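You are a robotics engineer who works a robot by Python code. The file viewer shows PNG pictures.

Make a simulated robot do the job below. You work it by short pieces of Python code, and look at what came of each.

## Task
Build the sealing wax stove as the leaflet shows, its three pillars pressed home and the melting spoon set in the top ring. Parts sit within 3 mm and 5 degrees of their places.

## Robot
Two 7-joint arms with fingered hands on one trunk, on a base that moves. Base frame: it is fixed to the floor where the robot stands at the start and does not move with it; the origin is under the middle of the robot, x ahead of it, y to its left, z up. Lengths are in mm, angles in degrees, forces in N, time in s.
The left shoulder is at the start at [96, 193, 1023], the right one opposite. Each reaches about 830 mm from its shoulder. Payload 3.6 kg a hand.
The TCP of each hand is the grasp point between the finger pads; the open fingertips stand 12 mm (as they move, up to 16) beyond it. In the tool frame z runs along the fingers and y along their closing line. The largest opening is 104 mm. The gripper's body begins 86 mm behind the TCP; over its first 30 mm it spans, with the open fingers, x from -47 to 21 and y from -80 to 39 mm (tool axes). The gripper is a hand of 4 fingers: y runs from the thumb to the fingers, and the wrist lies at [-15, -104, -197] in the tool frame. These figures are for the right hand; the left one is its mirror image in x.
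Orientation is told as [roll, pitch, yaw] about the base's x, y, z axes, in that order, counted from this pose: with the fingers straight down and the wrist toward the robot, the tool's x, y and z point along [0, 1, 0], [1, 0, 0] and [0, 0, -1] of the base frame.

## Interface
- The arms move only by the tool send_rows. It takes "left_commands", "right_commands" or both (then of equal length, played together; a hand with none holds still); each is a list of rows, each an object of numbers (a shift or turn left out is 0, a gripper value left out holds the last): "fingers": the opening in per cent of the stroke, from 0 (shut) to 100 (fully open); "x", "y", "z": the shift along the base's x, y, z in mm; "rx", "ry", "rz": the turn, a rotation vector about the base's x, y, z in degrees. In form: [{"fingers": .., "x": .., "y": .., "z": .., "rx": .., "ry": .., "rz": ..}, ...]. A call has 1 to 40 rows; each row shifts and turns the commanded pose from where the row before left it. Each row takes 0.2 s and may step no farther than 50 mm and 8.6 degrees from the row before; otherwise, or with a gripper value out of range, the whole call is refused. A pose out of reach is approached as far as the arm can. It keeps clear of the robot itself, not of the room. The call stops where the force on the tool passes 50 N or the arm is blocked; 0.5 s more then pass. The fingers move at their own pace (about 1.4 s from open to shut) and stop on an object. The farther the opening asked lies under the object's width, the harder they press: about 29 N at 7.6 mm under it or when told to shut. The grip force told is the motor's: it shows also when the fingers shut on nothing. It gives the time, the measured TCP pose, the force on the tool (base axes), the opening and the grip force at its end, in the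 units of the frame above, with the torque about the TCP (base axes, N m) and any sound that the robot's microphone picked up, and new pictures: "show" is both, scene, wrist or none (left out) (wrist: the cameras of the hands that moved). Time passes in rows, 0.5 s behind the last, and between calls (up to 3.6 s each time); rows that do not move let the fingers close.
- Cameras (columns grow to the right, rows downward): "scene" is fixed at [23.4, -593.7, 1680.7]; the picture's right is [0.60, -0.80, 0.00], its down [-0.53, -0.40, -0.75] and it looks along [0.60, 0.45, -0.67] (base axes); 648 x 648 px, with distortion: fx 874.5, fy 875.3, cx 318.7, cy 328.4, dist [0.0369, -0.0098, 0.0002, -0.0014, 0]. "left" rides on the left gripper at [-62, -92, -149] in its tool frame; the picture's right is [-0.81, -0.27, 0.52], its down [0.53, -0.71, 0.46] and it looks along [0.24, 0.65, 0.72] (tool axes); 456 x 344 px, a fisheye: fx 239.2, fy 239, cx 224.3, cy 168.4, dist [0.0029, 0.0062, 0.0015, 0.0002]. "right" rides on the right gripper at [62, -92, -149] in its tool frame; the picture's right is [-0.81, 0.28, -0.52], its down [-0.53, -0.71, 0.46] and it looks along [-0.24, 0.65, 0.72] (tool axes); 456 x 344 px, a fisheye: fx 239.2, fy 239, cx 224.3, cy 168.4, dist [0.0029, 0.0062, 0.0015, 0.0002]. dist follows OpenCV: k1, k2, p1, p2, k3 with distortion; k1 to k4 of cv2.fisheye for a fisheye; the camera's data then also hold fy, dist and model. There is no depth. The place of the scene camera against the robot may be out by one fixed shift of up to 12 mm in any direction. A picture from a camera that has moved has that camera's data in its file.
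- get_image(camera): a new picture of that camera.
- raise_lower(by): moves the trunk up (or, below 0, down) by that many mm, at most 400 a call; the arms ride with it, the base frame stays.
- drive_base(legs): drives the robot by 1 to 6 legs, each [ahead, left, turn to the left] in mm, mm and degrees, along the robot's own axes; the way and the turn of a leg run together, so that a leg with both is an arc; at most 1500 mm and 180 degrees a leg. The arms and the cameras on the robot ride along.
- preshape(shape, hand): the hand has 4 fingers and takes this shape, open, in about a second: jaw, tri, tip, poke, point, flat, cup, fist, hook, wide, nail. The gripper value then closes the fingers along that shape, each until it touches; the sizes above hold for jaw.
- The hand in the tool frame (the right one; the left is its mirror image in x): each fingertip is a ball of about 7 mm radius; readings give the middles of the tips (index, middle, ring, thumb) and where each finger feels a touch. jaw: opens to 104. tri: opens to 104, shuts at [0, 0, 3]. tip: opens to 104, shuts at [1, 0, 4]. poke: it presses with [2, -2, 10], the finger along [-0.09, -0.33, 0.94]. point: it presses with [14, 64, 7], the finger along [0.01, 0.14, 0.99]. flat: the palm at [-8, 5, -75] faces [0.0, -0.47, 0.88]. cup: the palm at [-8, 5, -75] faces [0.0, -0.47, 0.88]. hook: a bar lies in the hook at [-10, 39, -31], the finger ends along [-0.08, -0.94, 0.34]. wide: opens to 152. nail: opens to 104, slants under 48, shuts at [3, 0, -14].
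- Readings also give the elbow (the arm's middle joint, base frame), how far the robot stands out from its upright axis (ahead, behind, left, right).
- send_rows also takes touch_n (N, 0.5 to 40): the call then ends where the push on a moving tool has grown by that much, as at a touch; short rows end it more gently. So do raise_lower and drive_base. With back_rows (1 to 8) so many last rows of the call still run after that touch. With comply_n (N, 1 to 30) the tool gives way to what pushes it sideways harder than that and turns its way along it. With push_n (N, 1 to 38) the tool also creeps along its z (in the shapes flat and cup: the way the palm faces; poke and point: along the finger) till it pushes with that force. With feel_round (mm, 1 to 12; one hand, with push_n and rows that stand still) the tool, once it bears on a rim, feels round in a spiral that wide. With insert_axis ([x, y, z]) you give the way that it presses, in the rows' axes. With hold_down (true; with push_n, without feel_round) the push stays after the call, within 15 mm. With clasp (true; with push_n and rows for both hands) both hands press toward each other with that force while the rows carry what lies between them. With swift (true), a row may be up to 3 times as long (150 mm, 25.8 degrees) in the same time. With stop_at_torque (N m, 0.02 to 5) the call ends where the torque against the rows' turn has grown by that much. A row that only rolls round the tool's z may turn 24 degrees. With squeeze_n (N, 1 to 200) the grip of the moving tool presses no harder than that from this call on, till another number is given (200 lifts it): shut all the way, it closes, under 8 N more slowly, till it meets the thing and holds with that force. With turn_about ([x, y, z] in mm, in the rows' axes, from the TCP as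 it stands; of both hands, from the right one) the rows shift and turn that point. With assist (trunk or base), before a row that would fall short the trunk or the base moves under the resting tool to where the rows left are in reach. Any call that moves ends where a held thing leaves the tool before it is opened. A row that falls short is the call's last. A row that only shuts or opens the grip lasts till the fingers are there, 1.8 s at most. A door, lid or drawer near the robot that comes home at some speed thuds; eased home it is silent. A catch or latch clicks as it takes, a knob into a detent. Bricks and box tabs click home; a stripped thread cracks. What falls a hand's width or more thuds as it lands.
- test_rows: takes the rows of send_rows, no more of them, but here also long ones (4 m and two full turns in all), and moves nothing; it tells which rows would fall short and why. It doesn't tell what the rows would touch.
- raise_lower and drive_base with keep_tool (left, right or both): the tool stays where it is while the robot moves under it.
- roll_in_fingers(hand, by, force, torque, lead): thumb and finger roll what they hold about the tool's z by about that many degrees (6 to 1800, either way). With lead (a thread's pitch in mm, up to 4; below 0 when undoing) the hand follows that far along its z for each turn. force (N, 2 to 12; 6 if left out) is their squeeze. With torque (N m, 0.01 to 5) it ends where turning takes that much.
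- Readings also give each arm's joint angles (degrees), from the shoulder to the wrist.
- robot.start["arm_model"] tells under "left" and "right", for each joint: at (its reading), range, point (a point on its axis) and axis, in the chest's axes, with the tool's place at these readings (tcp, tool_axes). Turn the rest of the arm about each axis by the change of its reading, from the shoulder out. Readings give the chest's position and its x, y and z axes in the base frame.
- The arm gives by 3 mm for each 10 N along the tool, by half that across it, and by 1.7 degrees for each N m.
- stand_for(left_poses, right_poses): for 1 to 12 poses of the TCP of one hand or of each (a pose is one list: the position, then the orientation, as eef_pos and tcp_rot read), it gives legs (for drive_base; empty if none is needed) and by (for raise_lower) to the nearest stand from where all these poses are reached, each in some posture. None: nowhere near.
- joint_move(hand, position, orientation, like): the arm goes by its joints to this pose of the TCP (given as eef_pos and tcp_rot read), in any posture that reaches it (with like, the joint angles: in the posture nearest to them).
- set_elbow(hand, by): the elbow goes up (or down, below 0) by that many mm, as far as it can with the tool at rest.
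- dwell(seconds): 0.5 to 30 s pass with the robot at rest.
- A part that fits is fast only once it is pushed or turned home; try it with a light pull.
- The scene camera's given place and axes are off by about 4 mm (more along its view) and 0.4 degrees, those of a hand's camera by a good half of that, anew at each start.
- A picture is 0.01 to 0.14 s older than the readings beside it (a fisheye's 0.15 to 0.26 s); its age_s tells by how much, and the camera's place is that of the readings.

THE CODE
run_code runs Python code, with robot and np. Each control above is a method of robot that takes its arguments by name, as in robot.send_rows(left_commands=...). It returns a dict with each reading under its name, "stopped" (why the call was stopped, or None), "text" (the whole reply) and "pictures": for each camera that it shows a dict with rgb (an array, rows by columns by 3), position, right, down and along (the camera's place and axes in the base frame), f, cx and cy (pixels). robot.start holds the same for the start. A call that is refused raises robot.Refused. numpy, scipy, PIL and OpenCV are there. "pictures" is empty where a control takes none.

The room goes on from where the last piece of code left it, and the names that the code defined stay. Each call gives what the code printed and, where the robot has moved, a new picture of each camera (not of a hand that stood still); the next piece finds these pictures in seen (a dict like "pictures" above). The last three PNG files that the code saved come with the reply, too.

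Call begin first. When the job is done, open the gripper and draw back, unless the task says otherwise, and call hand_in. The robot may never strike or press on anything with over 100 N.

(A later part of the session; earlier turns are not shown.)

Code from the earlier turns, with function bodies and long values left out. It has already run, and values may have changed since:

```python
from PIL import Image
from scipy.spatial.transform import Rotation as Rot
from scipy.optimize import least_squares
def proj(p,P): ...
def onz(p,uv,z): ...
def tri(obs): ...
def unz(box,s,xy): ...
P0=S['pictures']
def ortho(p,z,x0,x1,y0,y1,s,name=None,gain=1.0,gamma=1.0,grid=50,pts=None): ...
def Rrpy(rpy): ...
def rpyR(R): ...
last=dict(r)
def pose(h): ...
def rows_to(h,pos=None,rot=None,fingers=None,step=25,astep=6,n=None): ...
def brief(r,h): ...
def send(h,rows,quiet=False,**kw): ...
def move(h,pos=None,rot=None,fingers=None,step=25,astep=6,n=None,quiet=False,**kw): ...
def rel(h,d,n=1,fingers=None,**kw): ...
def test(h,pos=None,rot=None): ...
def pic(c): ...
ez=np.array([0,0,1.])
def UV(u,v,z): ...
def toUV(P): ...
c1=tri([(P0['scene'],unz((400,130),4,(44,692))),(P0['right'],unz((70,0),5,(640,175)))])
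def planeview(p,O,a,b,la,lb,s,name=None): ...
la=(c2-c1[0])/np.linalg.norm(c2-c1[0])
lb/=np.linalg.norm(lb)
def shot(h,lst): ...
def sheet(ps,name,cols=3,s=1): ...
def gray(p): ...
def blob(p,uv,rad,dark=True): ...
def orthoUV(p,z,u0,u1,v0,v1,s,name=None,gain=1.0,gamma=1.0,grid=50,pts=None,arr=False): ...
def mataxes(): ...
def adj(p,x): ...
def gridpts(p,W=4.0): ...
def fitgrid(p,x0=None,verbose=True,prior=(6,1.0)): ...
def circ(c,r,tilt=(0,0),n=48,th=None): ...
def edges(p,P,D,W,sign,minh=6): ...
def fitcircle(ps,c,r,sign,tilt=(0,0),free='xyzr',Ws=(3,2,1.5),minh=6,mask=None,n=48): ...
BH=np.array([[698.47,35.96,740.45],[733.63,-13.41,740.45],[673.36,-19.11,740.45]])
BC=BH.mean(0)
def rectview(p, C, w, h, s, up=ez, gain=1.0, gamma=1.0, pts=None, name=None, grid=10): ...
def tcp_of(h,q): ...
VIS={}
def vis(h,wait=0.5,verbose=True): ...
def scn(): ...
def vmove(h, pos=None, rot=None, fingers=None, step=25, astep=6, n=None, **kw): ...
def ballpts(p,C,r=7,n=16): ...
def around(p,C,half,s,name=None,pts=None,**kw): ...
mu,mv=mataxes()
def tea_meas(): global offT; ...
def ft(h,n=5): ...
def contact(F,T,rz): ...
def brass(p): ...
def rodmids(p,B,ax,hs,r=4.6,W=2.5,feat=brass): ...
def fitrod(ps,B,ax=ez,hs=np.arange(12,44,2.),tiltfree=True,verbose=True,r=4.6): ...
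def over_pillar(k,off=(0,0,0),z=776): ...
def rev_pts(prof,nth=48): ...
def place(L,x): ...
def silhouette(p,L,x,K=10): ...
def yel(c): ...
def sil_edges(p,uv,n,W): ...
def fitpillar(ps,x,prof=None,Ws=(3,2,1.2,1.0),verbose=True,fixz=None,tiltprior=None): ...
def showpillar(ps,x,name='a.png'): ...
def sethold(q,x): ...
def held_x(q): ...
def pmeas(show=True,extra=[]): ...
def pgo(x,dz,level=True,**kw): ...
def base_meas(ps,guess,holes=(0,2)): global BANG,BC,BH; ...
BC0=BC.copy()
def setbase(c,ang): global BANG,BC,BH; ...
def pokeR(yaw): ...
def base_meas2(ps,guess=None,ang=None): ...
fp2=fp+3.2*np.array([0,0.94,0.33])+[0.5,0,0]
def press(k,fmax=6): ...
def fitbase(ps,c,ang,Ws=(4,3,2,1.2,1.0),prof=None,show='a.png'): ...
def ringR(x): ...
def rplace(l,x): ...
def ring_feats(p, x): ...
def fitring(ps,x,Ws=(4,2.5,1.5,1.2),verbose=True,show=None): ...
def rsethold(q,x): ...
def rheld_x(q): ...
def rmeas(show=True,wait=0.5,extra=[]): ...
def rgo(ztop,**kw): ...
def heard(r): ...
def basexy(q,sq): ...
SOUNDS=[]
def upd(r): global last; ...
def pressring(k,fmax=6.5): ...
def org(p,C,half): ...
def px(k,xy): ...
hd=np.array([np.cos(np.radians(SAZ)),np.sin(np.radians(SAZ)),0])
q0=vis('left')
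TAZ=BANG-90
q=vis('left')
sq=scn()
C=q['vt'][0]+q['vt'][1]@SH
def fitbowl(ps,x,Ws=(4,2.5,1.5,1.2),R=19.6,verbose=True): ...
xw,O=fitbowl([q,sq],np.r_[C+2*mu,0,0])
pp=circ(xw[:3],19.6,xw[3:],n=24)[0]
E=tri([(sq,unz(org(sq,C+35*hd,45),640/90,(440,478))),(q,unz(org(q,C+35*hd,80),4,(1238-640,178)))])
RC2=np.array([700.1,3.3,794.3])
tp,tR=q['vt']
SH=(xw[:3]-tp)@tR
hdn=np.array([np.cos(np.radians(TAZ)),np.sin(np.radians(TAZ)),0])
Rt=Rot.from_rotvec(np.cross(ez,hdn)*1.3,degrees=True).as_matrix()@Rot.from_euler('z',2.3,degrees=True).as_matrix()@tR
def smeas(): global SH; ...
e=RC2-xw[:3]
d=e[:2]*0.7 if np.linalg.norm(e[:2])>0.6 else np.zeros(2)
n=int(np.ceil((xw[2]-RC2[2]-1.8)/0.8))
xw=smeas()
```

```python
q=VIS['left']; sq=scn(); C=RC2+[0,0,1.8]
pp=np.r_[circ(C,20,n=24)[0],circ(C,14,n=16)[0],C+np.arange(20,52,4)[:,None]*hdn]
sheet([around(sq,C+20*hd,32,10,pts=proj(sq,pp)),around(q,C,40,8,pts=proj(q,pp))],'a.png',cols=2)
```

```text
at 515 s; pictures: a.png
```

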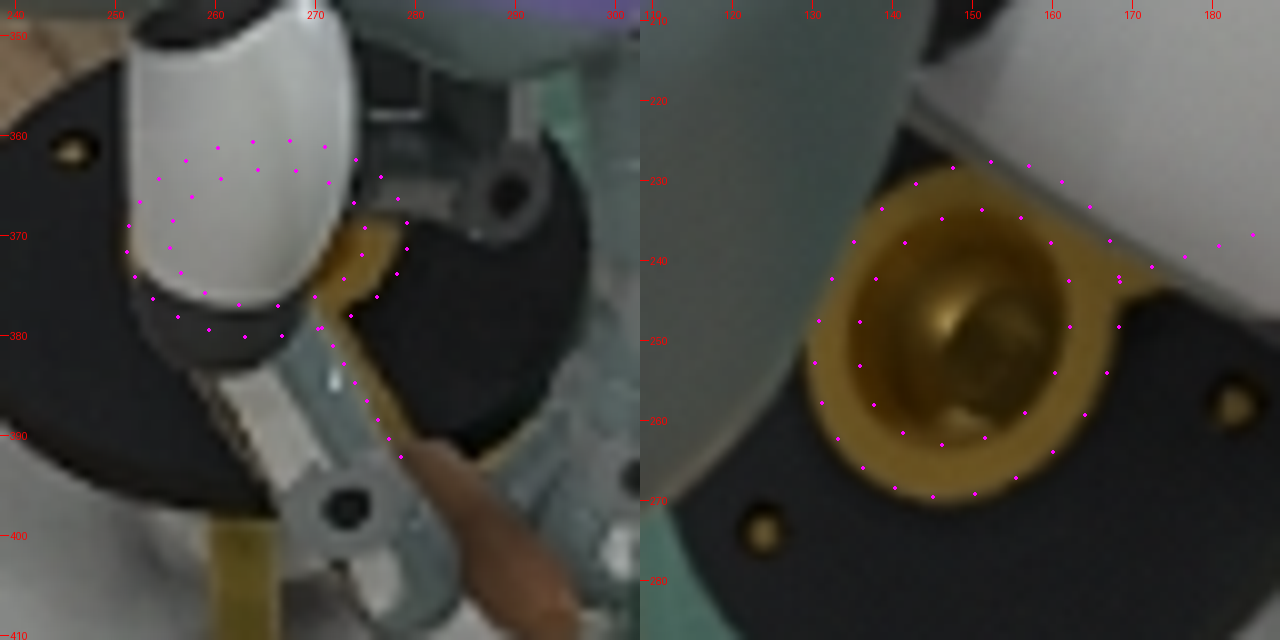

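```python
send('left',[dict(z=0.7)],quiet=True)
send('left',[dict(fingers=30)]); q=vis('left'); tR=q['vt'][1]
send('left',[dict(zip('xyz',map(float,-tR[:,2]*4)))]*6,touch_n=2)
rel('left',[0,0,40],n=3); vis('left',verbose=False)
vmove('left',[690,60,880],[0,0,-60],step=15,astep=5); q=vis('left'); sq=scn()
xr=fitring([sq,q],np.r_[RC2,0,0,91.4],Ws=(2,1.2))
xw,O=fitbowl([q,sq],np.r_[C,0,0],Ws=(2.5,1.5,1.2),R=19.7); print(xw[:3]-xr[:3])
sheet([around(sq,C+20*hd,45,640/90,pts=proj(sq,pp)),around(q,C+20*hd,64,5,pts=proj(q,pp))],'a.png',cols=2)
print(SOUNDS)
```

```text
t=516.7 left: pos [663.4, -67.1, 810.9] rot [-16.9, 0.0, -26.0] F [-0.6, -0.5, 0.1] T [0.01, -0.03, 0.0] w 29.6 gf 0.1 stopped=None left joints allow a turn about the tool's z of: [60.0, -90.0] | left_mean force: [-0.11, -0.12, -0.14]
vis left [663.51 -65.68 811.36] [-16.98   0.03 -25.98] read [663.4 -67.1 810.9] F [-0.5, -0.9, -0.2]
t=518.8 left: pos [666.3, -60.4, 832.9] rot [-16.9, 0.0, -25.9] F [-0.2, -0.2, 0.9] T [0.0, 0.02, -0.02] w 29.9 gf 0.2 stopped=None left joints allow a turn about the tool's z of: [60.0, -90.0]
t=519.8 left: pos [664.7, -59.0, 873.2] rot [-16.9, 0.0, -25.9] F [0.4, -0.3, -0.3] T [0.0, 0.01, 0.01] w 29.9 gf 0.1 stopped=None left joints allow a turn about the tool's z of: [60.0, -90.0]
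t=522.6 left: pos [689.9, 59.1, 879.0] rot [0.1, -0.1, -59.8] F [0.5, -0.3, 0.3] T [-0.02, -0.01, 0.03] w 29.9 gf 0.1 stopped=None left joints allow a turn about the tool's z of: [210.0, -120.0]
vis left [689.95  59.65 878.55] [  0.03  -0.2  -59.87] read [690.   59.4 878.7] F [-0.7, -0.1, 0.5]
ring [700.25   3.03 794.4    0.21  -0.25  91.94] infl [-0.09  0.46] n [{'o': 86, 'i': 0, 't': 23, 'h': 0}, {'o': 75, 'i': 0, 't': 20, 'h': 19}] med 0.09
bowl [699.28   2.84 796.51   0.     3.05] n [67, 66] med 0.1
[-0.97 -0.19  2.11]
[]
at 523 s; pictures: scene, left, a.png
```

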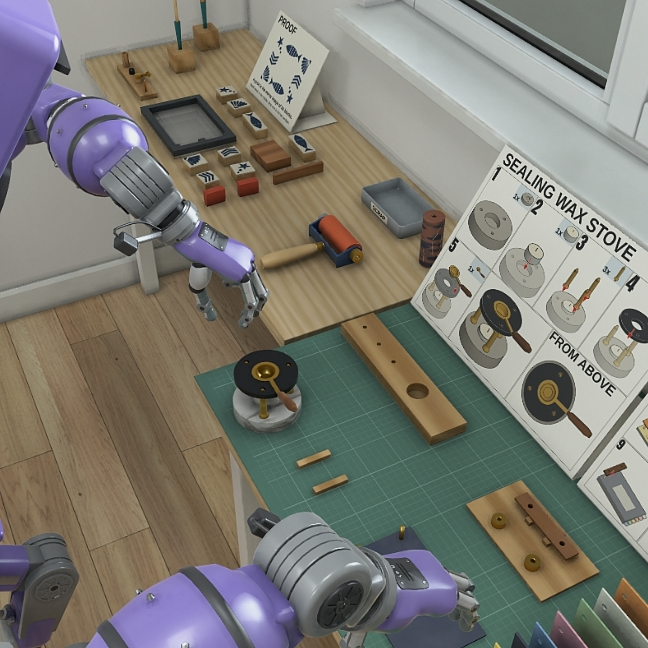

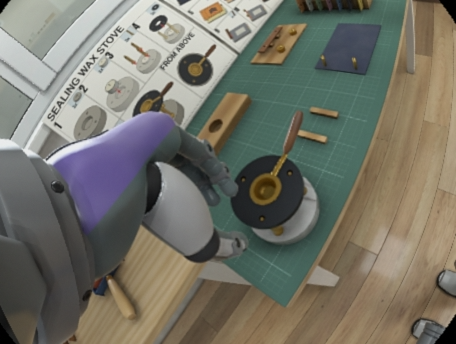

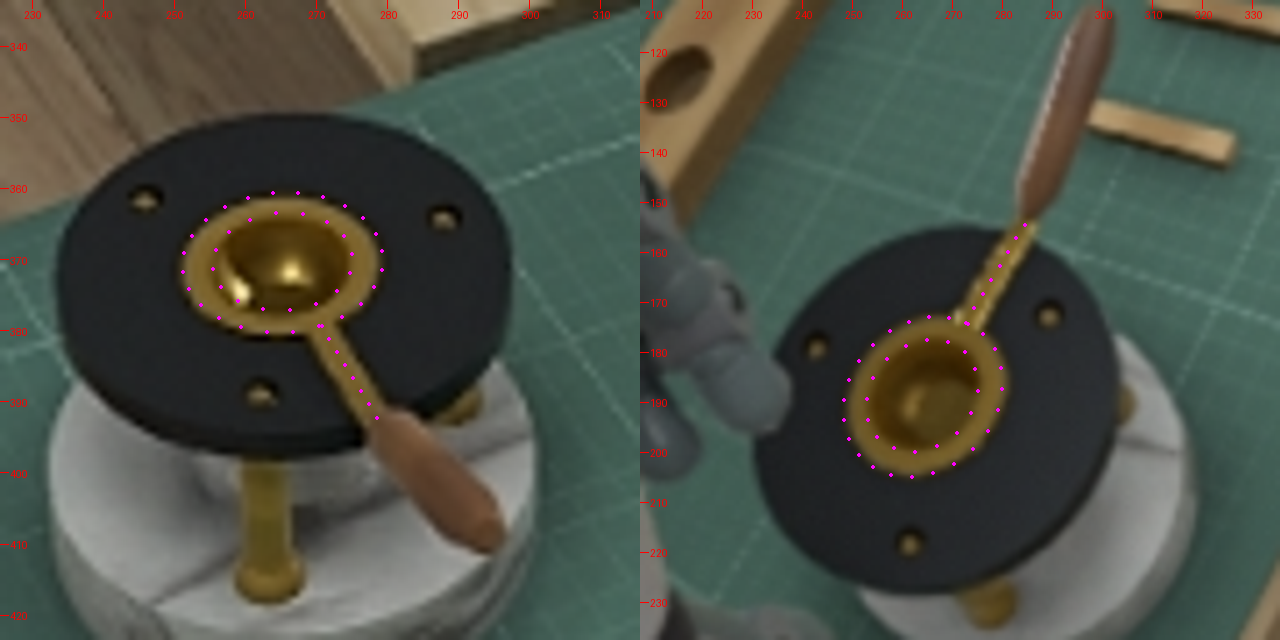

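```python
FV=[q]
vmove('left',[680,30,870],[0,0,-15],step=15,astep=5,quiet=True); FV.append(vis('left'))
vmove('left',[740,40,880],[0,0,-95],step=15,astep=5,quiet=True); FV.append(vis('left'))
sq=scn()
xr=fitring([sq]+FV,np.r_[RC2,0,0,91.4],Ws=(2,1.2))
xi=fitcircle([sq]+FV,xw[:3],14,1,free='xyzrab',Ws=(2,1.5),minh=2)
xf=fitcircle([sq]+FV,xw[:3],19.7,-1,free='xyzrab',Ws=(2,1.5),minh=3)
xb=fitcircle([sq]+FV,BC,50.15,-1,free='xy',Ws=(2,1.5),mask=lambda p,P,D:(D@(p['position']-BC))>60)
top=orthoUV(FV[0],796,560,690,200,385,4,grid=0)
lf=planeview(q0,c1[0],la,lb,(245,430),(0,130),4)
sheet([top,lf],'a.png',cols=2)
En=xf[:3]+99.5*hdn+[0,0,18]
sheet([around(p,En,20,8,pts=proj(p,En)) for p in [sq]+FV],'b.png',cols=4)
```

```text
vis left [681.15  29.65 871.03] [ -0.32   0.18 -15.05] read [680.4  29.5 871.1] F [0.2, 0.4, 0.1]
vis left [740.43  41.36 878.9 ] [  0.43  -0.29 -95.03] read [740.2  39.5 879. ] F [0.2, -0.1, 0.2]
ring [700.31   3.06 794.39   0.08  -0.14  91.89] infl [-0.11  0.48] n [{'o': 86, 'i': 0, 't': 23, 'h': 0}, {'o': 75, 'i': 0, 't': 20, 'h': 15}, {'o': 79, 'i': 0, 't': 10, 'h': 9}, {'o': 66, 'i': 0, 't': 7, 'h': 2}] med 0.1
circle [699.05   3.06 795.95  14.01  -0.77  -0.29] n 189 med 0.14
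circle [699.06   2.99 796.05  19.69  -0.31   0.31] n 185 med 0.12
circle [700.34   3.77 740.45  50.15   0.     0.  ] n 69 med 0.14
at 530 s; pictures: scene, left, a.png, b.png
```

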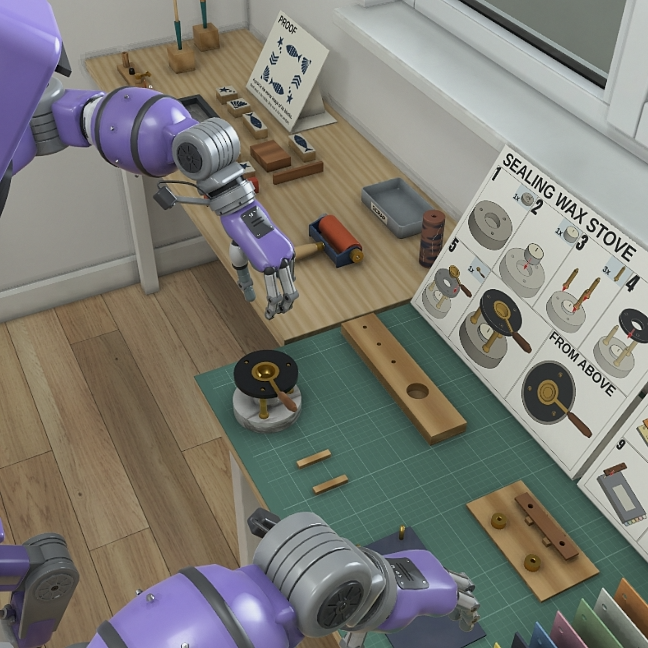

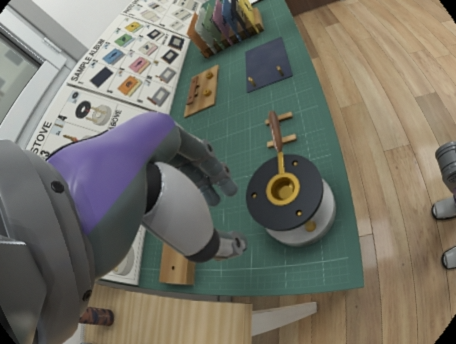

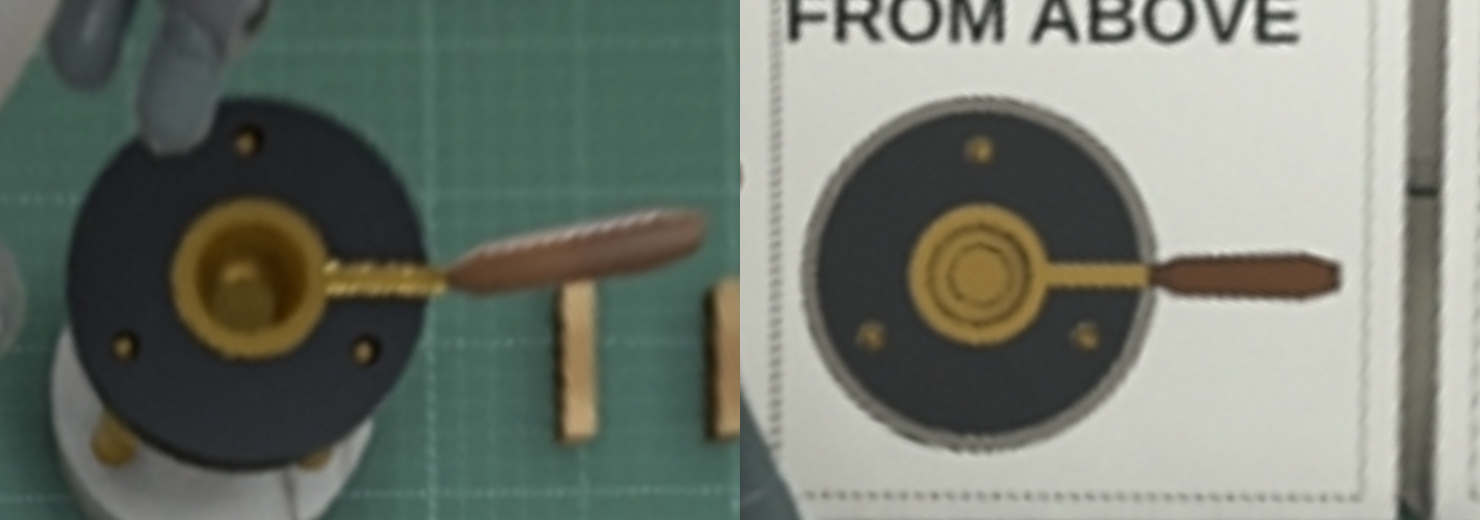

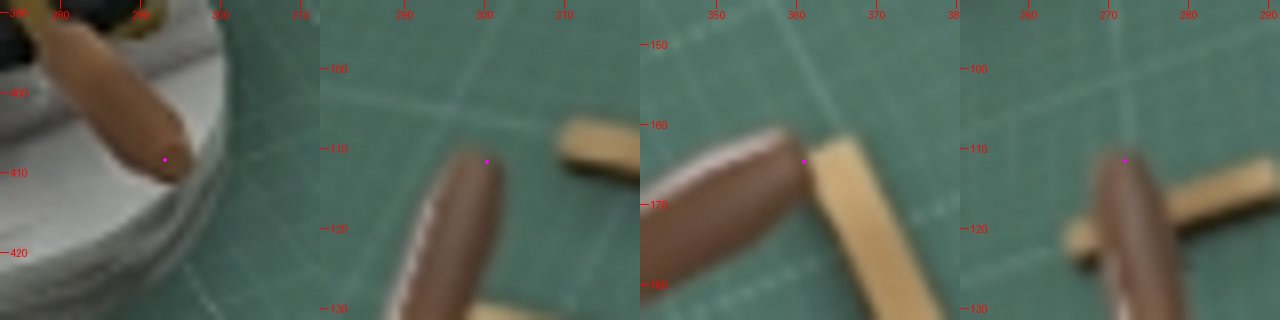

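```python
r=upd(robot.preshape(shape='tip',hand='left')); vis('left',verbose=False)
BCn=np.array([700.34,3.77,740.45]); dv=BC0-BCn; print(dv)
az=-52; nrm=np.array([np.cos(np.radians(az)),np.sin(np.radians(az)),0]); Rq=Rrpy([0,0,az])
st=np.r_[(BCn-(50+65+12)*nrm)[:2],738]
rows=rows_to('left',st+[0,0,120],Rq)+[dict(z=-20.)]*6
t=robot.test_rows(left_commands=rows)['text']; print(t)
if 'every row' in t:
    vmove('left',st+[0,0,120],Rq,step=15,astep=5,touch_n=3,quiet=True); vis('left')
    vmove('left',st,Rq,step=8,touch_n=2); q=vis('left'); sq=scn()
    sheet([around(sq,BCn,64,5),around(q,BCn,80,4)],'a.png',cols=2)
```

```text
[ 1.48 -2.62  0.  ]
left hand would fall short: row 7, 8 (row 7: joint 4 at its end (1 is at the shoulder); short by 10.0 mm and 3.0 degrees; the last pose is in reach with the trunk moved by 50.0 mm; with assist the robot looks for a place from which the rows are in reach)
left fingertips at the last pose, as now bent (base frame): [[657.0, 57.0, 737.0], [626.0, 112.0, 786.0], [637.0, 124.0, 795.0], [585.0, 150.0, 737.0]]
at 531 s; pictures: scene, left
```

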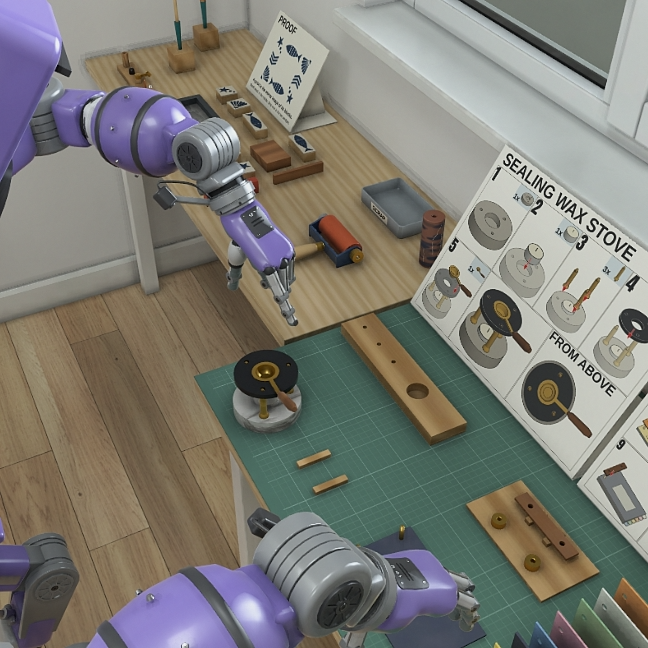

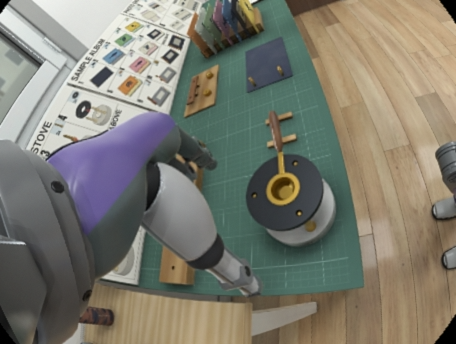

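```python
r=upd(robot.raise_lower(by=70)); vis('left')
rows=rows_to('left',st+[0,0,120],Rq)+[dict(z=-20.)]*6
t=robot.test_rows(left_commands=rows)['text']; print(t)
if 'every row' in t:
    vmove('left',st+[0,0,120],Rq,step=15,astep=5,touch_n=3,quiet=True); vis('left')
    vmove('left',st,Rq,step=8,touch_n=2); q=vis('left'); sq=scn()
    sheet([around(sq,BCn,64,5),around(q,BCn,80,4)],'a.png',cols=2)
```

```text
vis left [738.37  41.37 948.77] [  0.72  -0.24 -94.93] read [738.6  38.5 948.9] F [-0.4, -0.6, 0.2]
left hand would fall short: row 8 (row 8: joint 4 at its end (1 is at the shoulder); short by 14.0 mm and 4.0 degrees; another posture of the arm reaches the last pose; with assist the robot looks for a place from which the rows are in reach)
left fingertips at the last pose, as now bent (base frame): [[658.0, 59.0, 736.0], [627.0, 113.0, 785.0], [638.0, 126.0, 794.0], [586.0, 151.0, 736.0]]
at 533 s; pictures: scene, right, left
```

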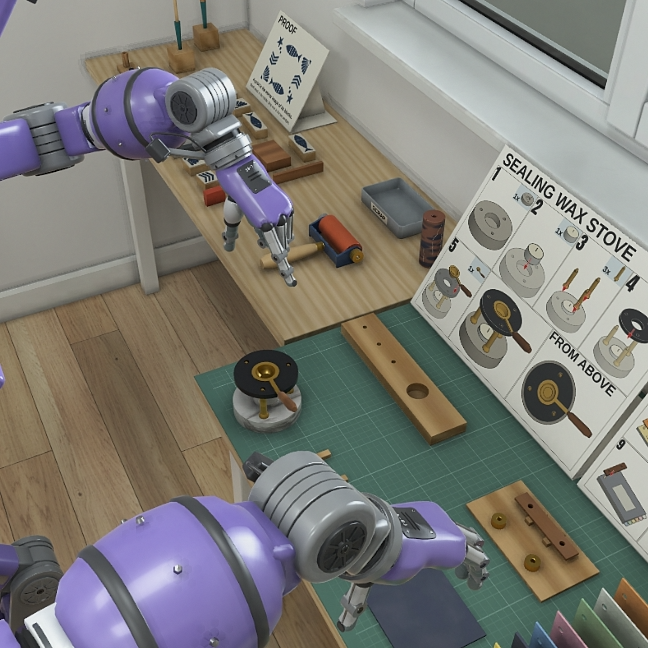

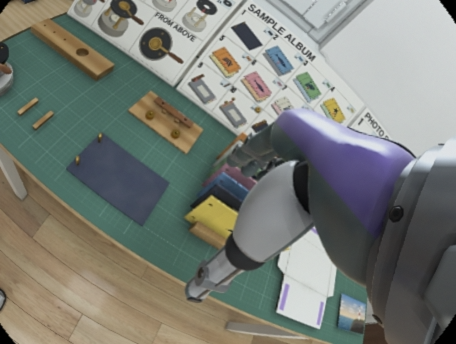

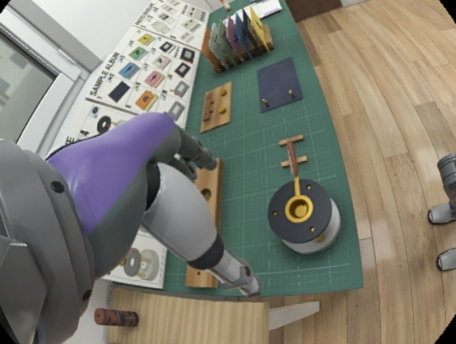

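```python
vmove('left',[690,140,850],[0,0,-60],step=15,astep=5,touch_n=3,quiet=True); vis('left')
rows=rows_to('left',st+[0,0,45],Rq)+[dict(z=-15.)]*3
t=robot.test_rows(left_commands=rows)['text']; print(t)
if 'every row' in t:
    vmove('left',st+[0,0,45]-6*nrm,Rq,step=10,astep=5,touch_n=2.5); vis('left')
    vmove('left',st,Rq,step=8,touch_n=2); q=vis('left'); sq=scn()
    sheet([around(sq,BCn,64,5),around(q,BCn,80,4)],'a.png',cols=2)
```

```text
vis left [692.22 139.17 849.7 ] [ -0.52  -0.13 -60.36] read [691.9 137.6 848.9] F [-0.1, -0.7, 0.0]
every row is in reach
left fingertips at the last pose, as now bent (base frame): [[658.0, 59.0, 737.0], [627.0, 113.0, 786.0], [637.0, 125.0, 795.0], [585.0, 150.0, 738.0]]
t=544.7 left: pos [618.2, 108.5, 784.8] rot [-0.2, 0.3, -51.9] F [0.0, -0.2, 0.5] T [-0.01, 0.0, 0.01] w 98.3 gf 0.1 stopped=None left joints allow a turn about the tool's z of: [250.0, -40.0]
vis left [617.93 108.46 785.38] [ -0.39   0.36 -52.02] read [618.1 108.5 784.5] F [-0.2, -0.3, 0.0]
t=547.6 left: pos [621.5, 101.0, 736.3] rot [0.3, -0.1, -52.0] F [0.1, -0.3, 0.1] T [-0.02, 0.02, 0.01] w 98.3 gf 0.1 stopped=None left joints allow a turn about the tool's z of: [250.0, -90.0]
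vis left [621.11 101.67 736.63] [  0.44  -0.36 -51.74] read [621.8 100.8 736.7] F [-0.2, -0.5, 0.4]
at 548 s; pictures: scene, left, a.png
```

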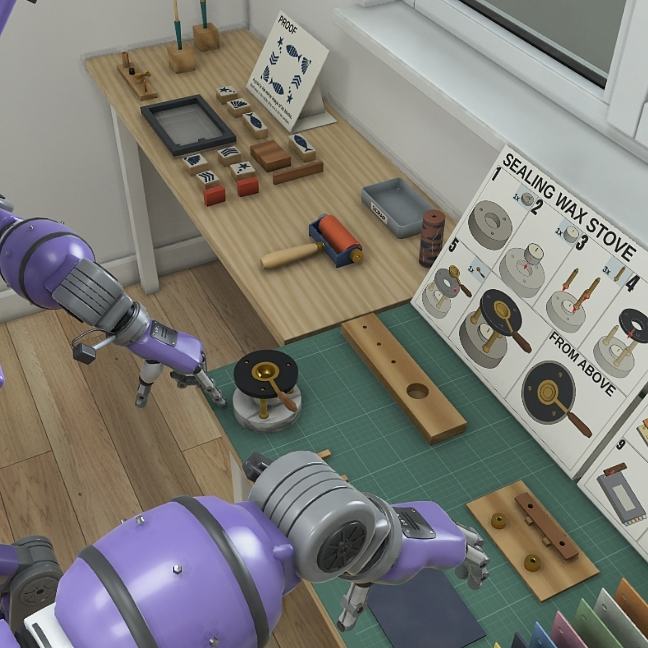

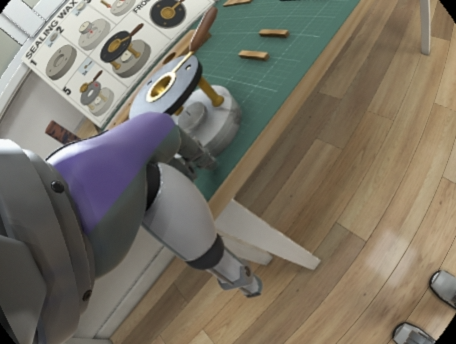

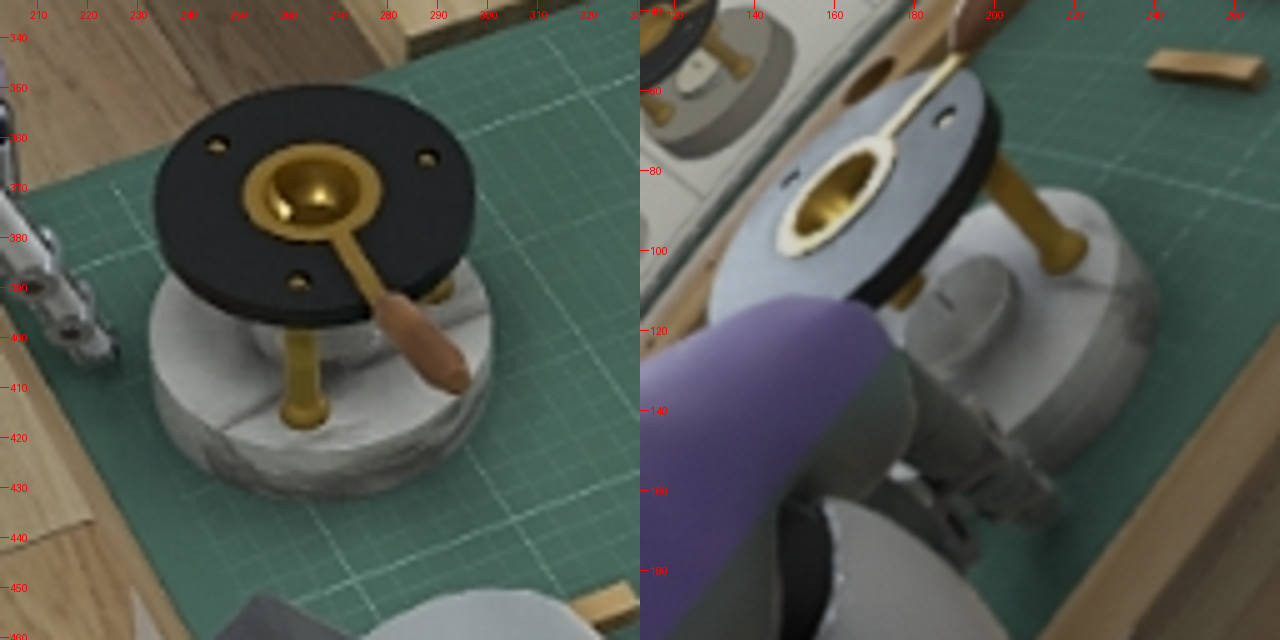

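```python
def base_now(g):
    sq=scn()
    import io,contextlib
    with contextlib.redirect_stdout(io.StringIO()):
        x=fitring([sq],np.r_[g[0],g[1],794.4,0,0,91.9],Ws=(3,2,1.2),verbose=False)
    return onz(sq,proj(sq,x[:3]),794.4)
ref=base_now([700.3,3.06]); print(ref); cur=ref.copy()
r=send('left',[dict(x=float(nrm[0]),y=float(nrm[1]))]*7,touch_n=1.8)
for i in range(12):
    cur=base_now(cur); mvd=cur-ref; print(mvd,last['left_ft_force'],[l for l in last['text'].split('\n') if 'touch' in l])
    if mvd@nrm>2.3: break
    rel('left',nrm*1.0,quiet=True,touch_n=5)
print(SOUNDS)
```

```text
[700.19   3.06 794.4 ]
t=549.7 left: pos [626.2, 98.0, 736.3] rot [0.3, -0.2, -52.0] F [-0.1, -0.6, -0.3] T [0.0, 0.03, 0.02] w 98.3 gf 0.0 stopped=None left joints allow a turn about the tool's z of: [250.0, -90.0]
[-0.02  0.02 -0.  ] [-0.1, -0.6, -0.3] []
[ 0.03  0.07 -0.  ] [-0.3, 0.2, -0.9] []
[-0.02  0.03 -0.  ] [-0.7, -1.1, 0.5] []
[ 0.    0.06 -0.  ] [0.0, -0.3, 0.5] []
[ 0.    0.02 -0.  ] [0.2, -0.8, -0.2] []
[-0.01  0.03 -0.  ] [-1.1, 1.5, 0.3] ['left_touch: [[-4.3, 64.5, 6.6], -, -, -]']
[-0.01  0.05  0.  ] [-1.0, 1.0, -0.4] ['left_touch: [[-2.3, 64.0, 4.2], -, -, -]']
[ 0.    0.01 -0.  ] [-0.4, 0.6, -0.7] ['left_touch: [[-3.9, 62.2, 7.7], -, -, -]']
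[ 0.89 -1.1  -0.  ] [-1.4, 2.1, -0.3] ['left_touch: [[-3.0, 64.0, 4.8], -, -, -]']
[ 0.91 -1.04 -0.  ] [-1.8, 0.6, -0.2] ['left_touch: [[-1.1, 63.5, 5.2], -, -, -]']
[ 1.65 -2.07  0.  ] [-2.3, 2.4, 0.0] ['left_touch: [[1.9, 62.7, 1.0], -, -, -]']
[]
at 558 s; pictures: scene, left
```

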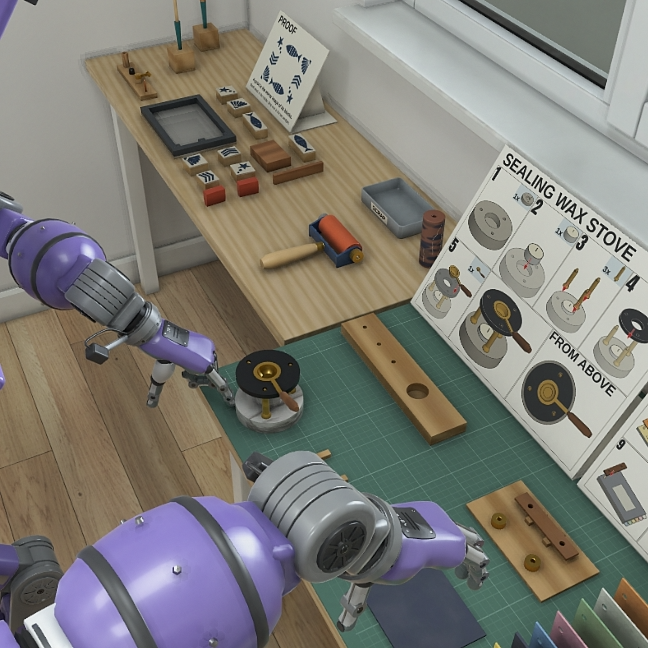

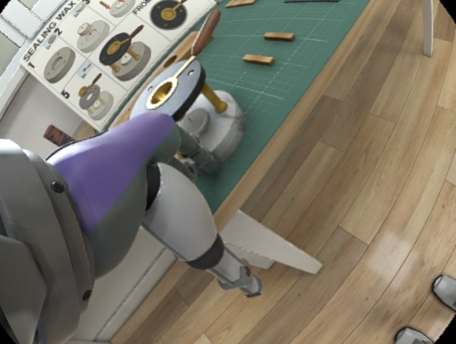

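```python
rel('left',-nrm*18,n=3,quiet=True); rel('left',[0,0,45],n=3,quiet=True); vis('left',verbose=False)
vmove('left',[690,140,860],[0,0,-60],step=15,astep=5,touch_n=3,quiet=True); FV=[vis('left')]
vmove('left',[740,110,900],[0,0,-60],step=15,astep=5,touch_n=3,quiet=True); FV.append(vis('left',wait=3))
sq=scn()
xr=fitring([sq]+FV,np.r_[701.9,1.0,794.4,0,0,91.9],Ws=(2,1.2))
xf=fitcircle([sq]+FV,[700.7,1,796],19.7,-1,free='xyzrab',Ws=(2,1.5),minh=3)
xb=fitcircle([sq]+FV,[702,1.7,740.45],50.15,-1,free='xy',Ws=(2,1.5),mask=lambda p,P,D:(D@(p['position']-BC))>60)
print('start',BC0,SOUNDS)
a=sq['rgb'].astype(float); b=P0['scene']['rgb'].astype(float)
sheet([Image.fromarray(P0['scene']['rgb']),Image.fromarray(sq['rgb'])],'a.png',cols=2)
sheet([around(sq,BC+[0,0,30],53,6),around(FV[0],BC+[0,0,30],64,5)],'b.png',cols=2)
```

```text
vis left [694.65 137.79 858.7 ] [  0.23  -0.04 -59.62] read [693.6 136.6 858.1] F [0.2, -0.8, -0.1]
vis left [737.31 108.15 899.6 ] [ -0.25  -0.02 -60.09] read [737.8 108.1 900.3] F [0.0, 0.4, -0.6]
ring [703.53  -0.86 794.29   0.1   -0.18  92.21] infl [-0.08  0.69] n [{'o': 86, 'i': 0, 't': 26, 'h': 0}, {'o': 84, 'i': 0, 't': 26, 'h': 7}, {'o': 80, 'i': 0, 't': 23, 'h': 0}] med 0.1
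circle [702.42  -0.83 795.8   19.7   -0.23   0.36] n 139 med 0.11
circle [704.03  -1.14 740.45  50.15   0.     0.  ] n 57 med 0.12
start [701.82   1.15 740.45] []
at 574 s; pictures: scene, left, a.png, b.png
```

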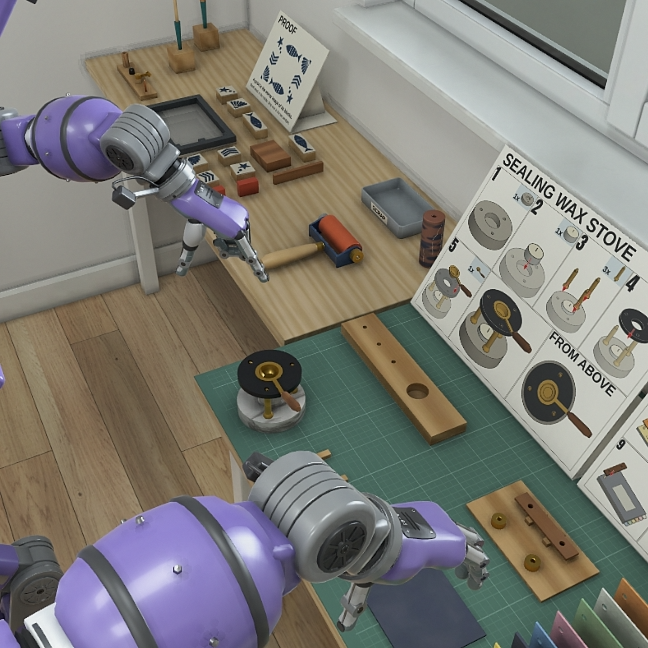

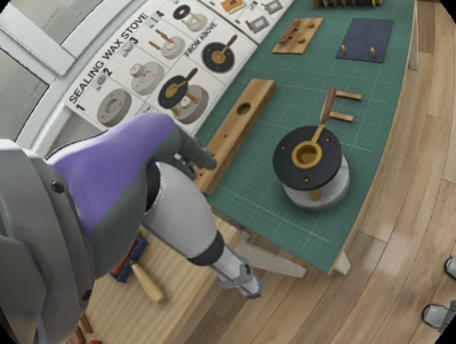

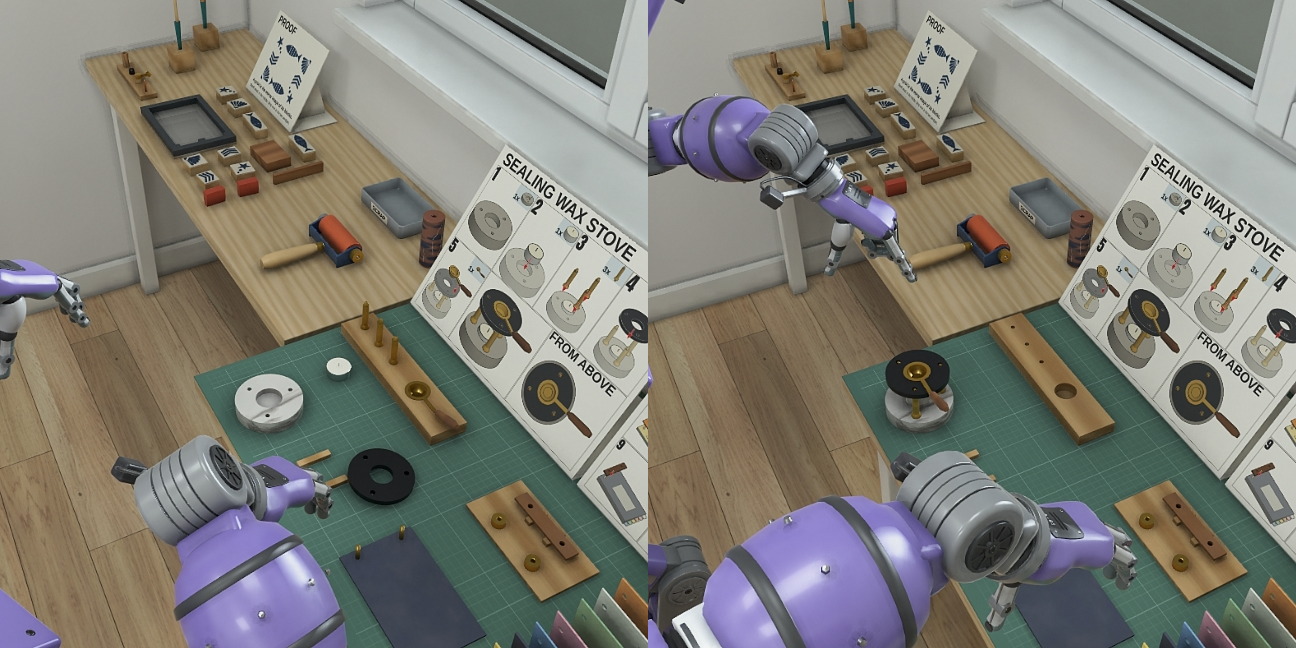

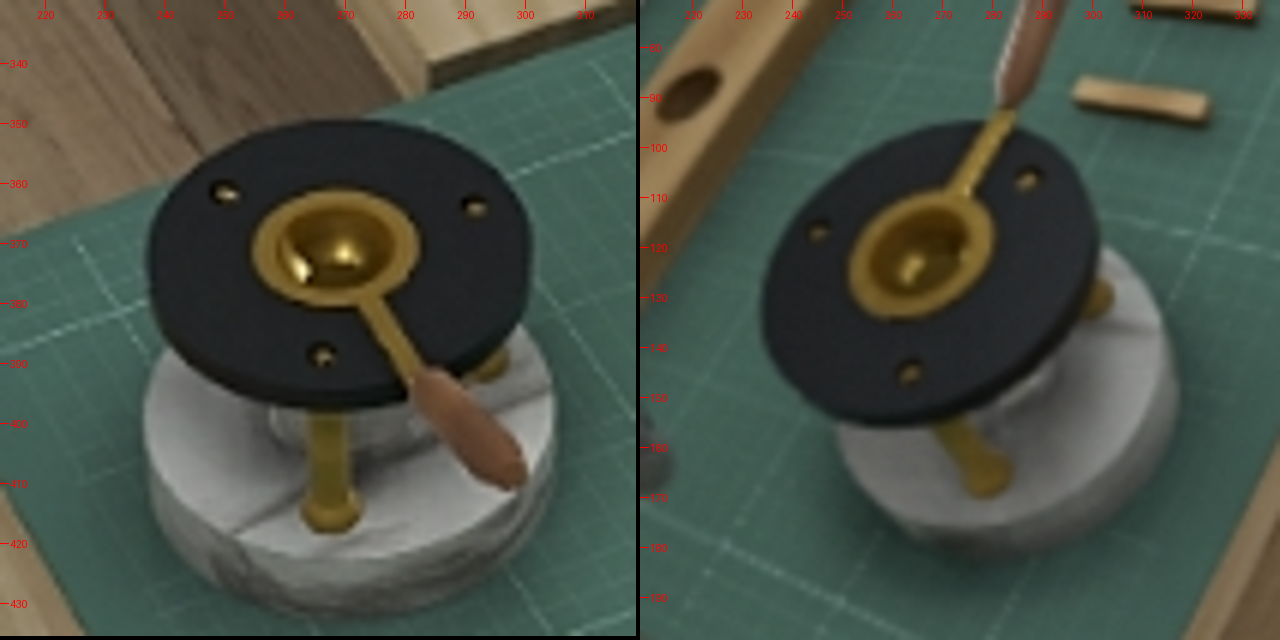

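```python
def pic(c):
    r=robot.get_image(camera=c); p=r['pictures'][c]
    if 'heard' in r['text']: SOUNDS.append(('img',r['text'])); print('>>> img',r['text'])
    if c!='scene': p['tcp']=pose(c)
    return p
setbase(np.array([703.8,-1.0,740.45]),-27.8)
r=upd(robot.preshape(shape='poke',hand='left')); vis('left',verbose=False)
Rk=pokeR(-70)
def pressring(k,fmax=5):
    pt=BC+(BH[k]-BC)*34/35; pt[2]=794.4
    g=pt-Rk@fp2
    vmove('left',g+[0,0,28],Rk,step=12,astep=5,touch_n=3,quiet=True); vis('left',verbose=False)
    vmove('left',g+[0,0,6],Rk,step=6,touch_n=3,quiet=True); q=vis('left',verbose=False)
    e=g-q['vt'][0]
    if np.linalg.norm(e[:2])>1.5: rel('left',[e[0],e[1],0],quiet=True); q=vis('left',verbose=False)
    print('err',q['vt'][0]-g)
    r=send('left',[dict(z=-0.8) for _ in range(13)],touch_n=2.5,quiet=True); print(r['stopped'])
    for i in range(4):
        r=rel('left',[0,0,-1.2],quiet=True); r=upd(robot.dwell(seconds=0.5))
        F=np.array(last['left_mean force']); print(F)
        if F[2]>fmax or np.linalg.norm(F[:2])>2: break
    rel('left',[0,0,28],n=3,quiet=True); vis('left',verbose=False)
vmove('left',[710,50,860],Rk,astep=5,step=15,touch_n=3,quiet=True); vis('left')
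for k in (1,2,0): pressring(k)
print(SOUNDS)
```

```text
vis left [710.52  52.59 860.63] [ -5.1  -19.16 -69.01] read [710.1  51.3 860.1] F [0.3, 0.3, -0.2]
err [-0.03 -0.75  5.54]
stopped in row 10 (left hand): the force on the tool changed by as much as was asked; the commanded pose now lies on the row's line, as far along as the tool got
[0.28 0.9  2.06]
[-0.28  0.47  5.18]
err [1.48 0.04 5.81]
stopped in row 9 (left hand): the force on the tool changed by as much as was asked; the commanded pose now lies on the row's line, as far along as the tool got
[-0.06  0.77  2.67]
[-0.55 -0.41  4.5 ]
[ 0.78 -1.39  7.9 ]
err [ 0.38 -0.53  5.4 ]
stopped in row 7 (left hand): the force on the tool changed by as much as was asked; the commanded pose now lies on the row's line, as far along as the tool got
[ 0.15 -0.27  1.85]
[-0.65 -0.25  4.56]
[0.02 0.58 6.06]
[]
at 619 s; pictures: scene, left
```

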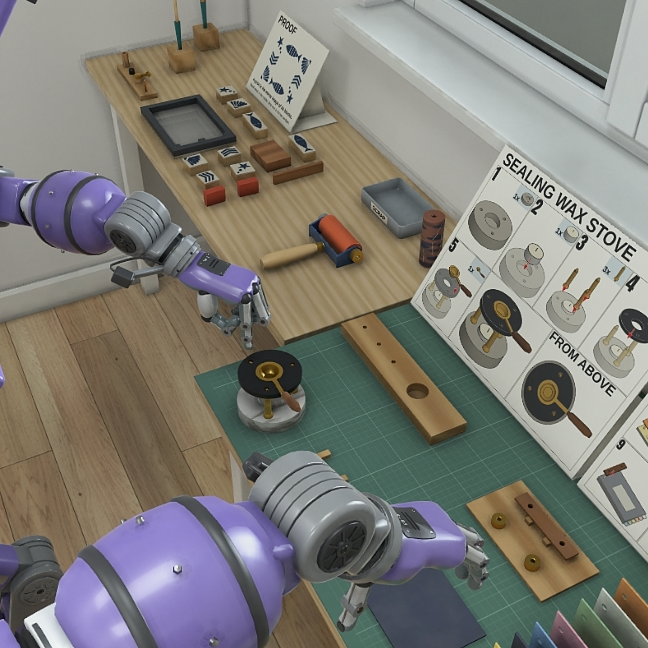

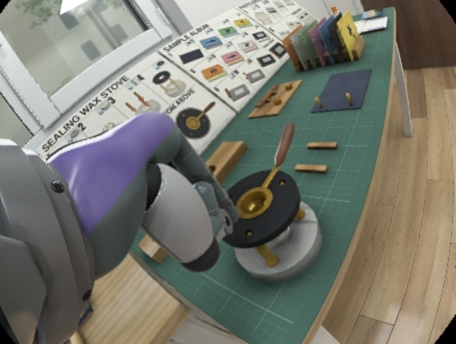

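```python
rel('left',[0,20,45],n=3,quiet=True); vis('left',verbose=False)
vmove('left',[700,110,880],[0,0,-60],step=15,astep=5,touch_n=3,quiet=True)
r=upd(robot.preshape(shape='jaw',hand='left')); FV=[vis('left')]
vmove('left',[750,140,930],[0,0,-60],step=15,fingers=100,quiet=True); FV.append(vis('left',wait=3))
sq=scn()
xr=fitring([sq]+FV,np.r_[703.6,-0.9,794.4,0,0,92.2],Ws=(2,1.2))
xf=fitcircle([sq]+FV,[702.4,-0.8,796],19.7,-1,free='xyzrab',Ws=(2,1.5),minh=3)
xb=fitcircle([sq]+FV,[704,-1.1,740.45],50.15,-1,free='xy',Ws=(2,1.5),mask=lambda p,P,D:(D@(p['position']-BC))>60)
print('ring-base',xr[:3]-xb[:3],'spoon-base',xf[:3]-xb[:3],SOUNDS,last['left_grip_width'])
a=np.radians(xr[5]-210); hl=xf[:3]+np.arange(22,50,4)[:,None]*np.array([np.cos(a),np.sin(a),0])
sheet([around(sq,BC+[0,0,30],53,6,pts=proj(sq,hl)),around(FV[0],BC+[0,0,45],64,5,pts=proj(FV[0],hl))],'b.png',cols=2)
```

```text
vis left [701.22 110.51 879.43] [ -0.41   0.02 -60.07] read [700.8 109.9 878. ] F [-0.8, 0.0, -0.9]
vis left [751.63 139.23 928.6 ] [  0.06  -0.22 -60.08] read [751.  138.  930.3] F [0.1, -0.1, -0.5]
ring [703.93  -1.19 794.09   0.06  -0.22  90.23] infl [-0.06  0.  ] n [{'o': 85, 'i': 2, 't': 24, 'h': 0}, {'o': 83, 'i': 0, 't': 23, 'h': 0}, {'o': 83, 'i': 0, 't': 22, 'h': 0}] med 0.12
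circle [702.71  -1.09 795.61  19.72  -0.32   0.46] n 137 med 0.13
circle [704.05  -0.99 740.45  50.15   0.     0.  ] n 59 med 0.14
ring-base [-0.12 -0.19 53.64] spoon-base [-1.34 -0.1  55.16] [] 98.1
at 630 s; pictures: scene, left, b.png
```

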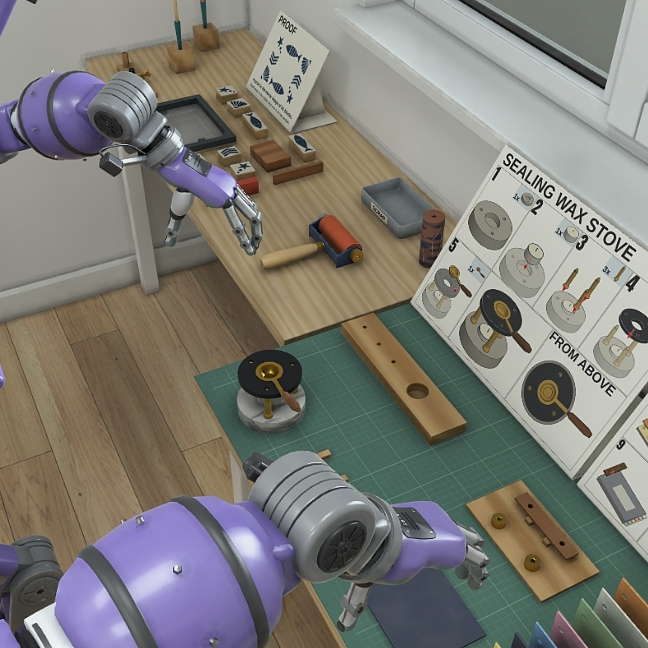

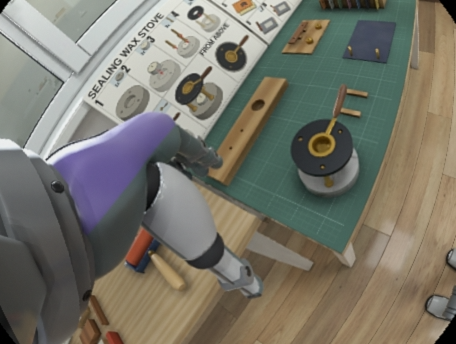

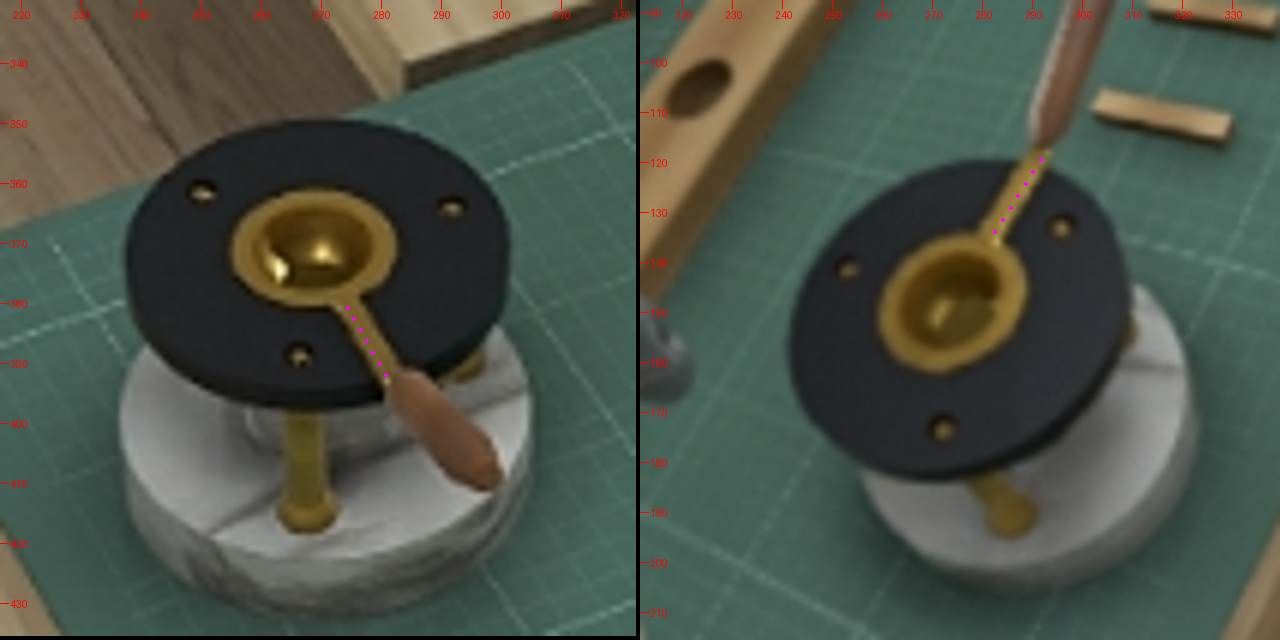

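Request:
hand_in()

```text
Handed in.
```

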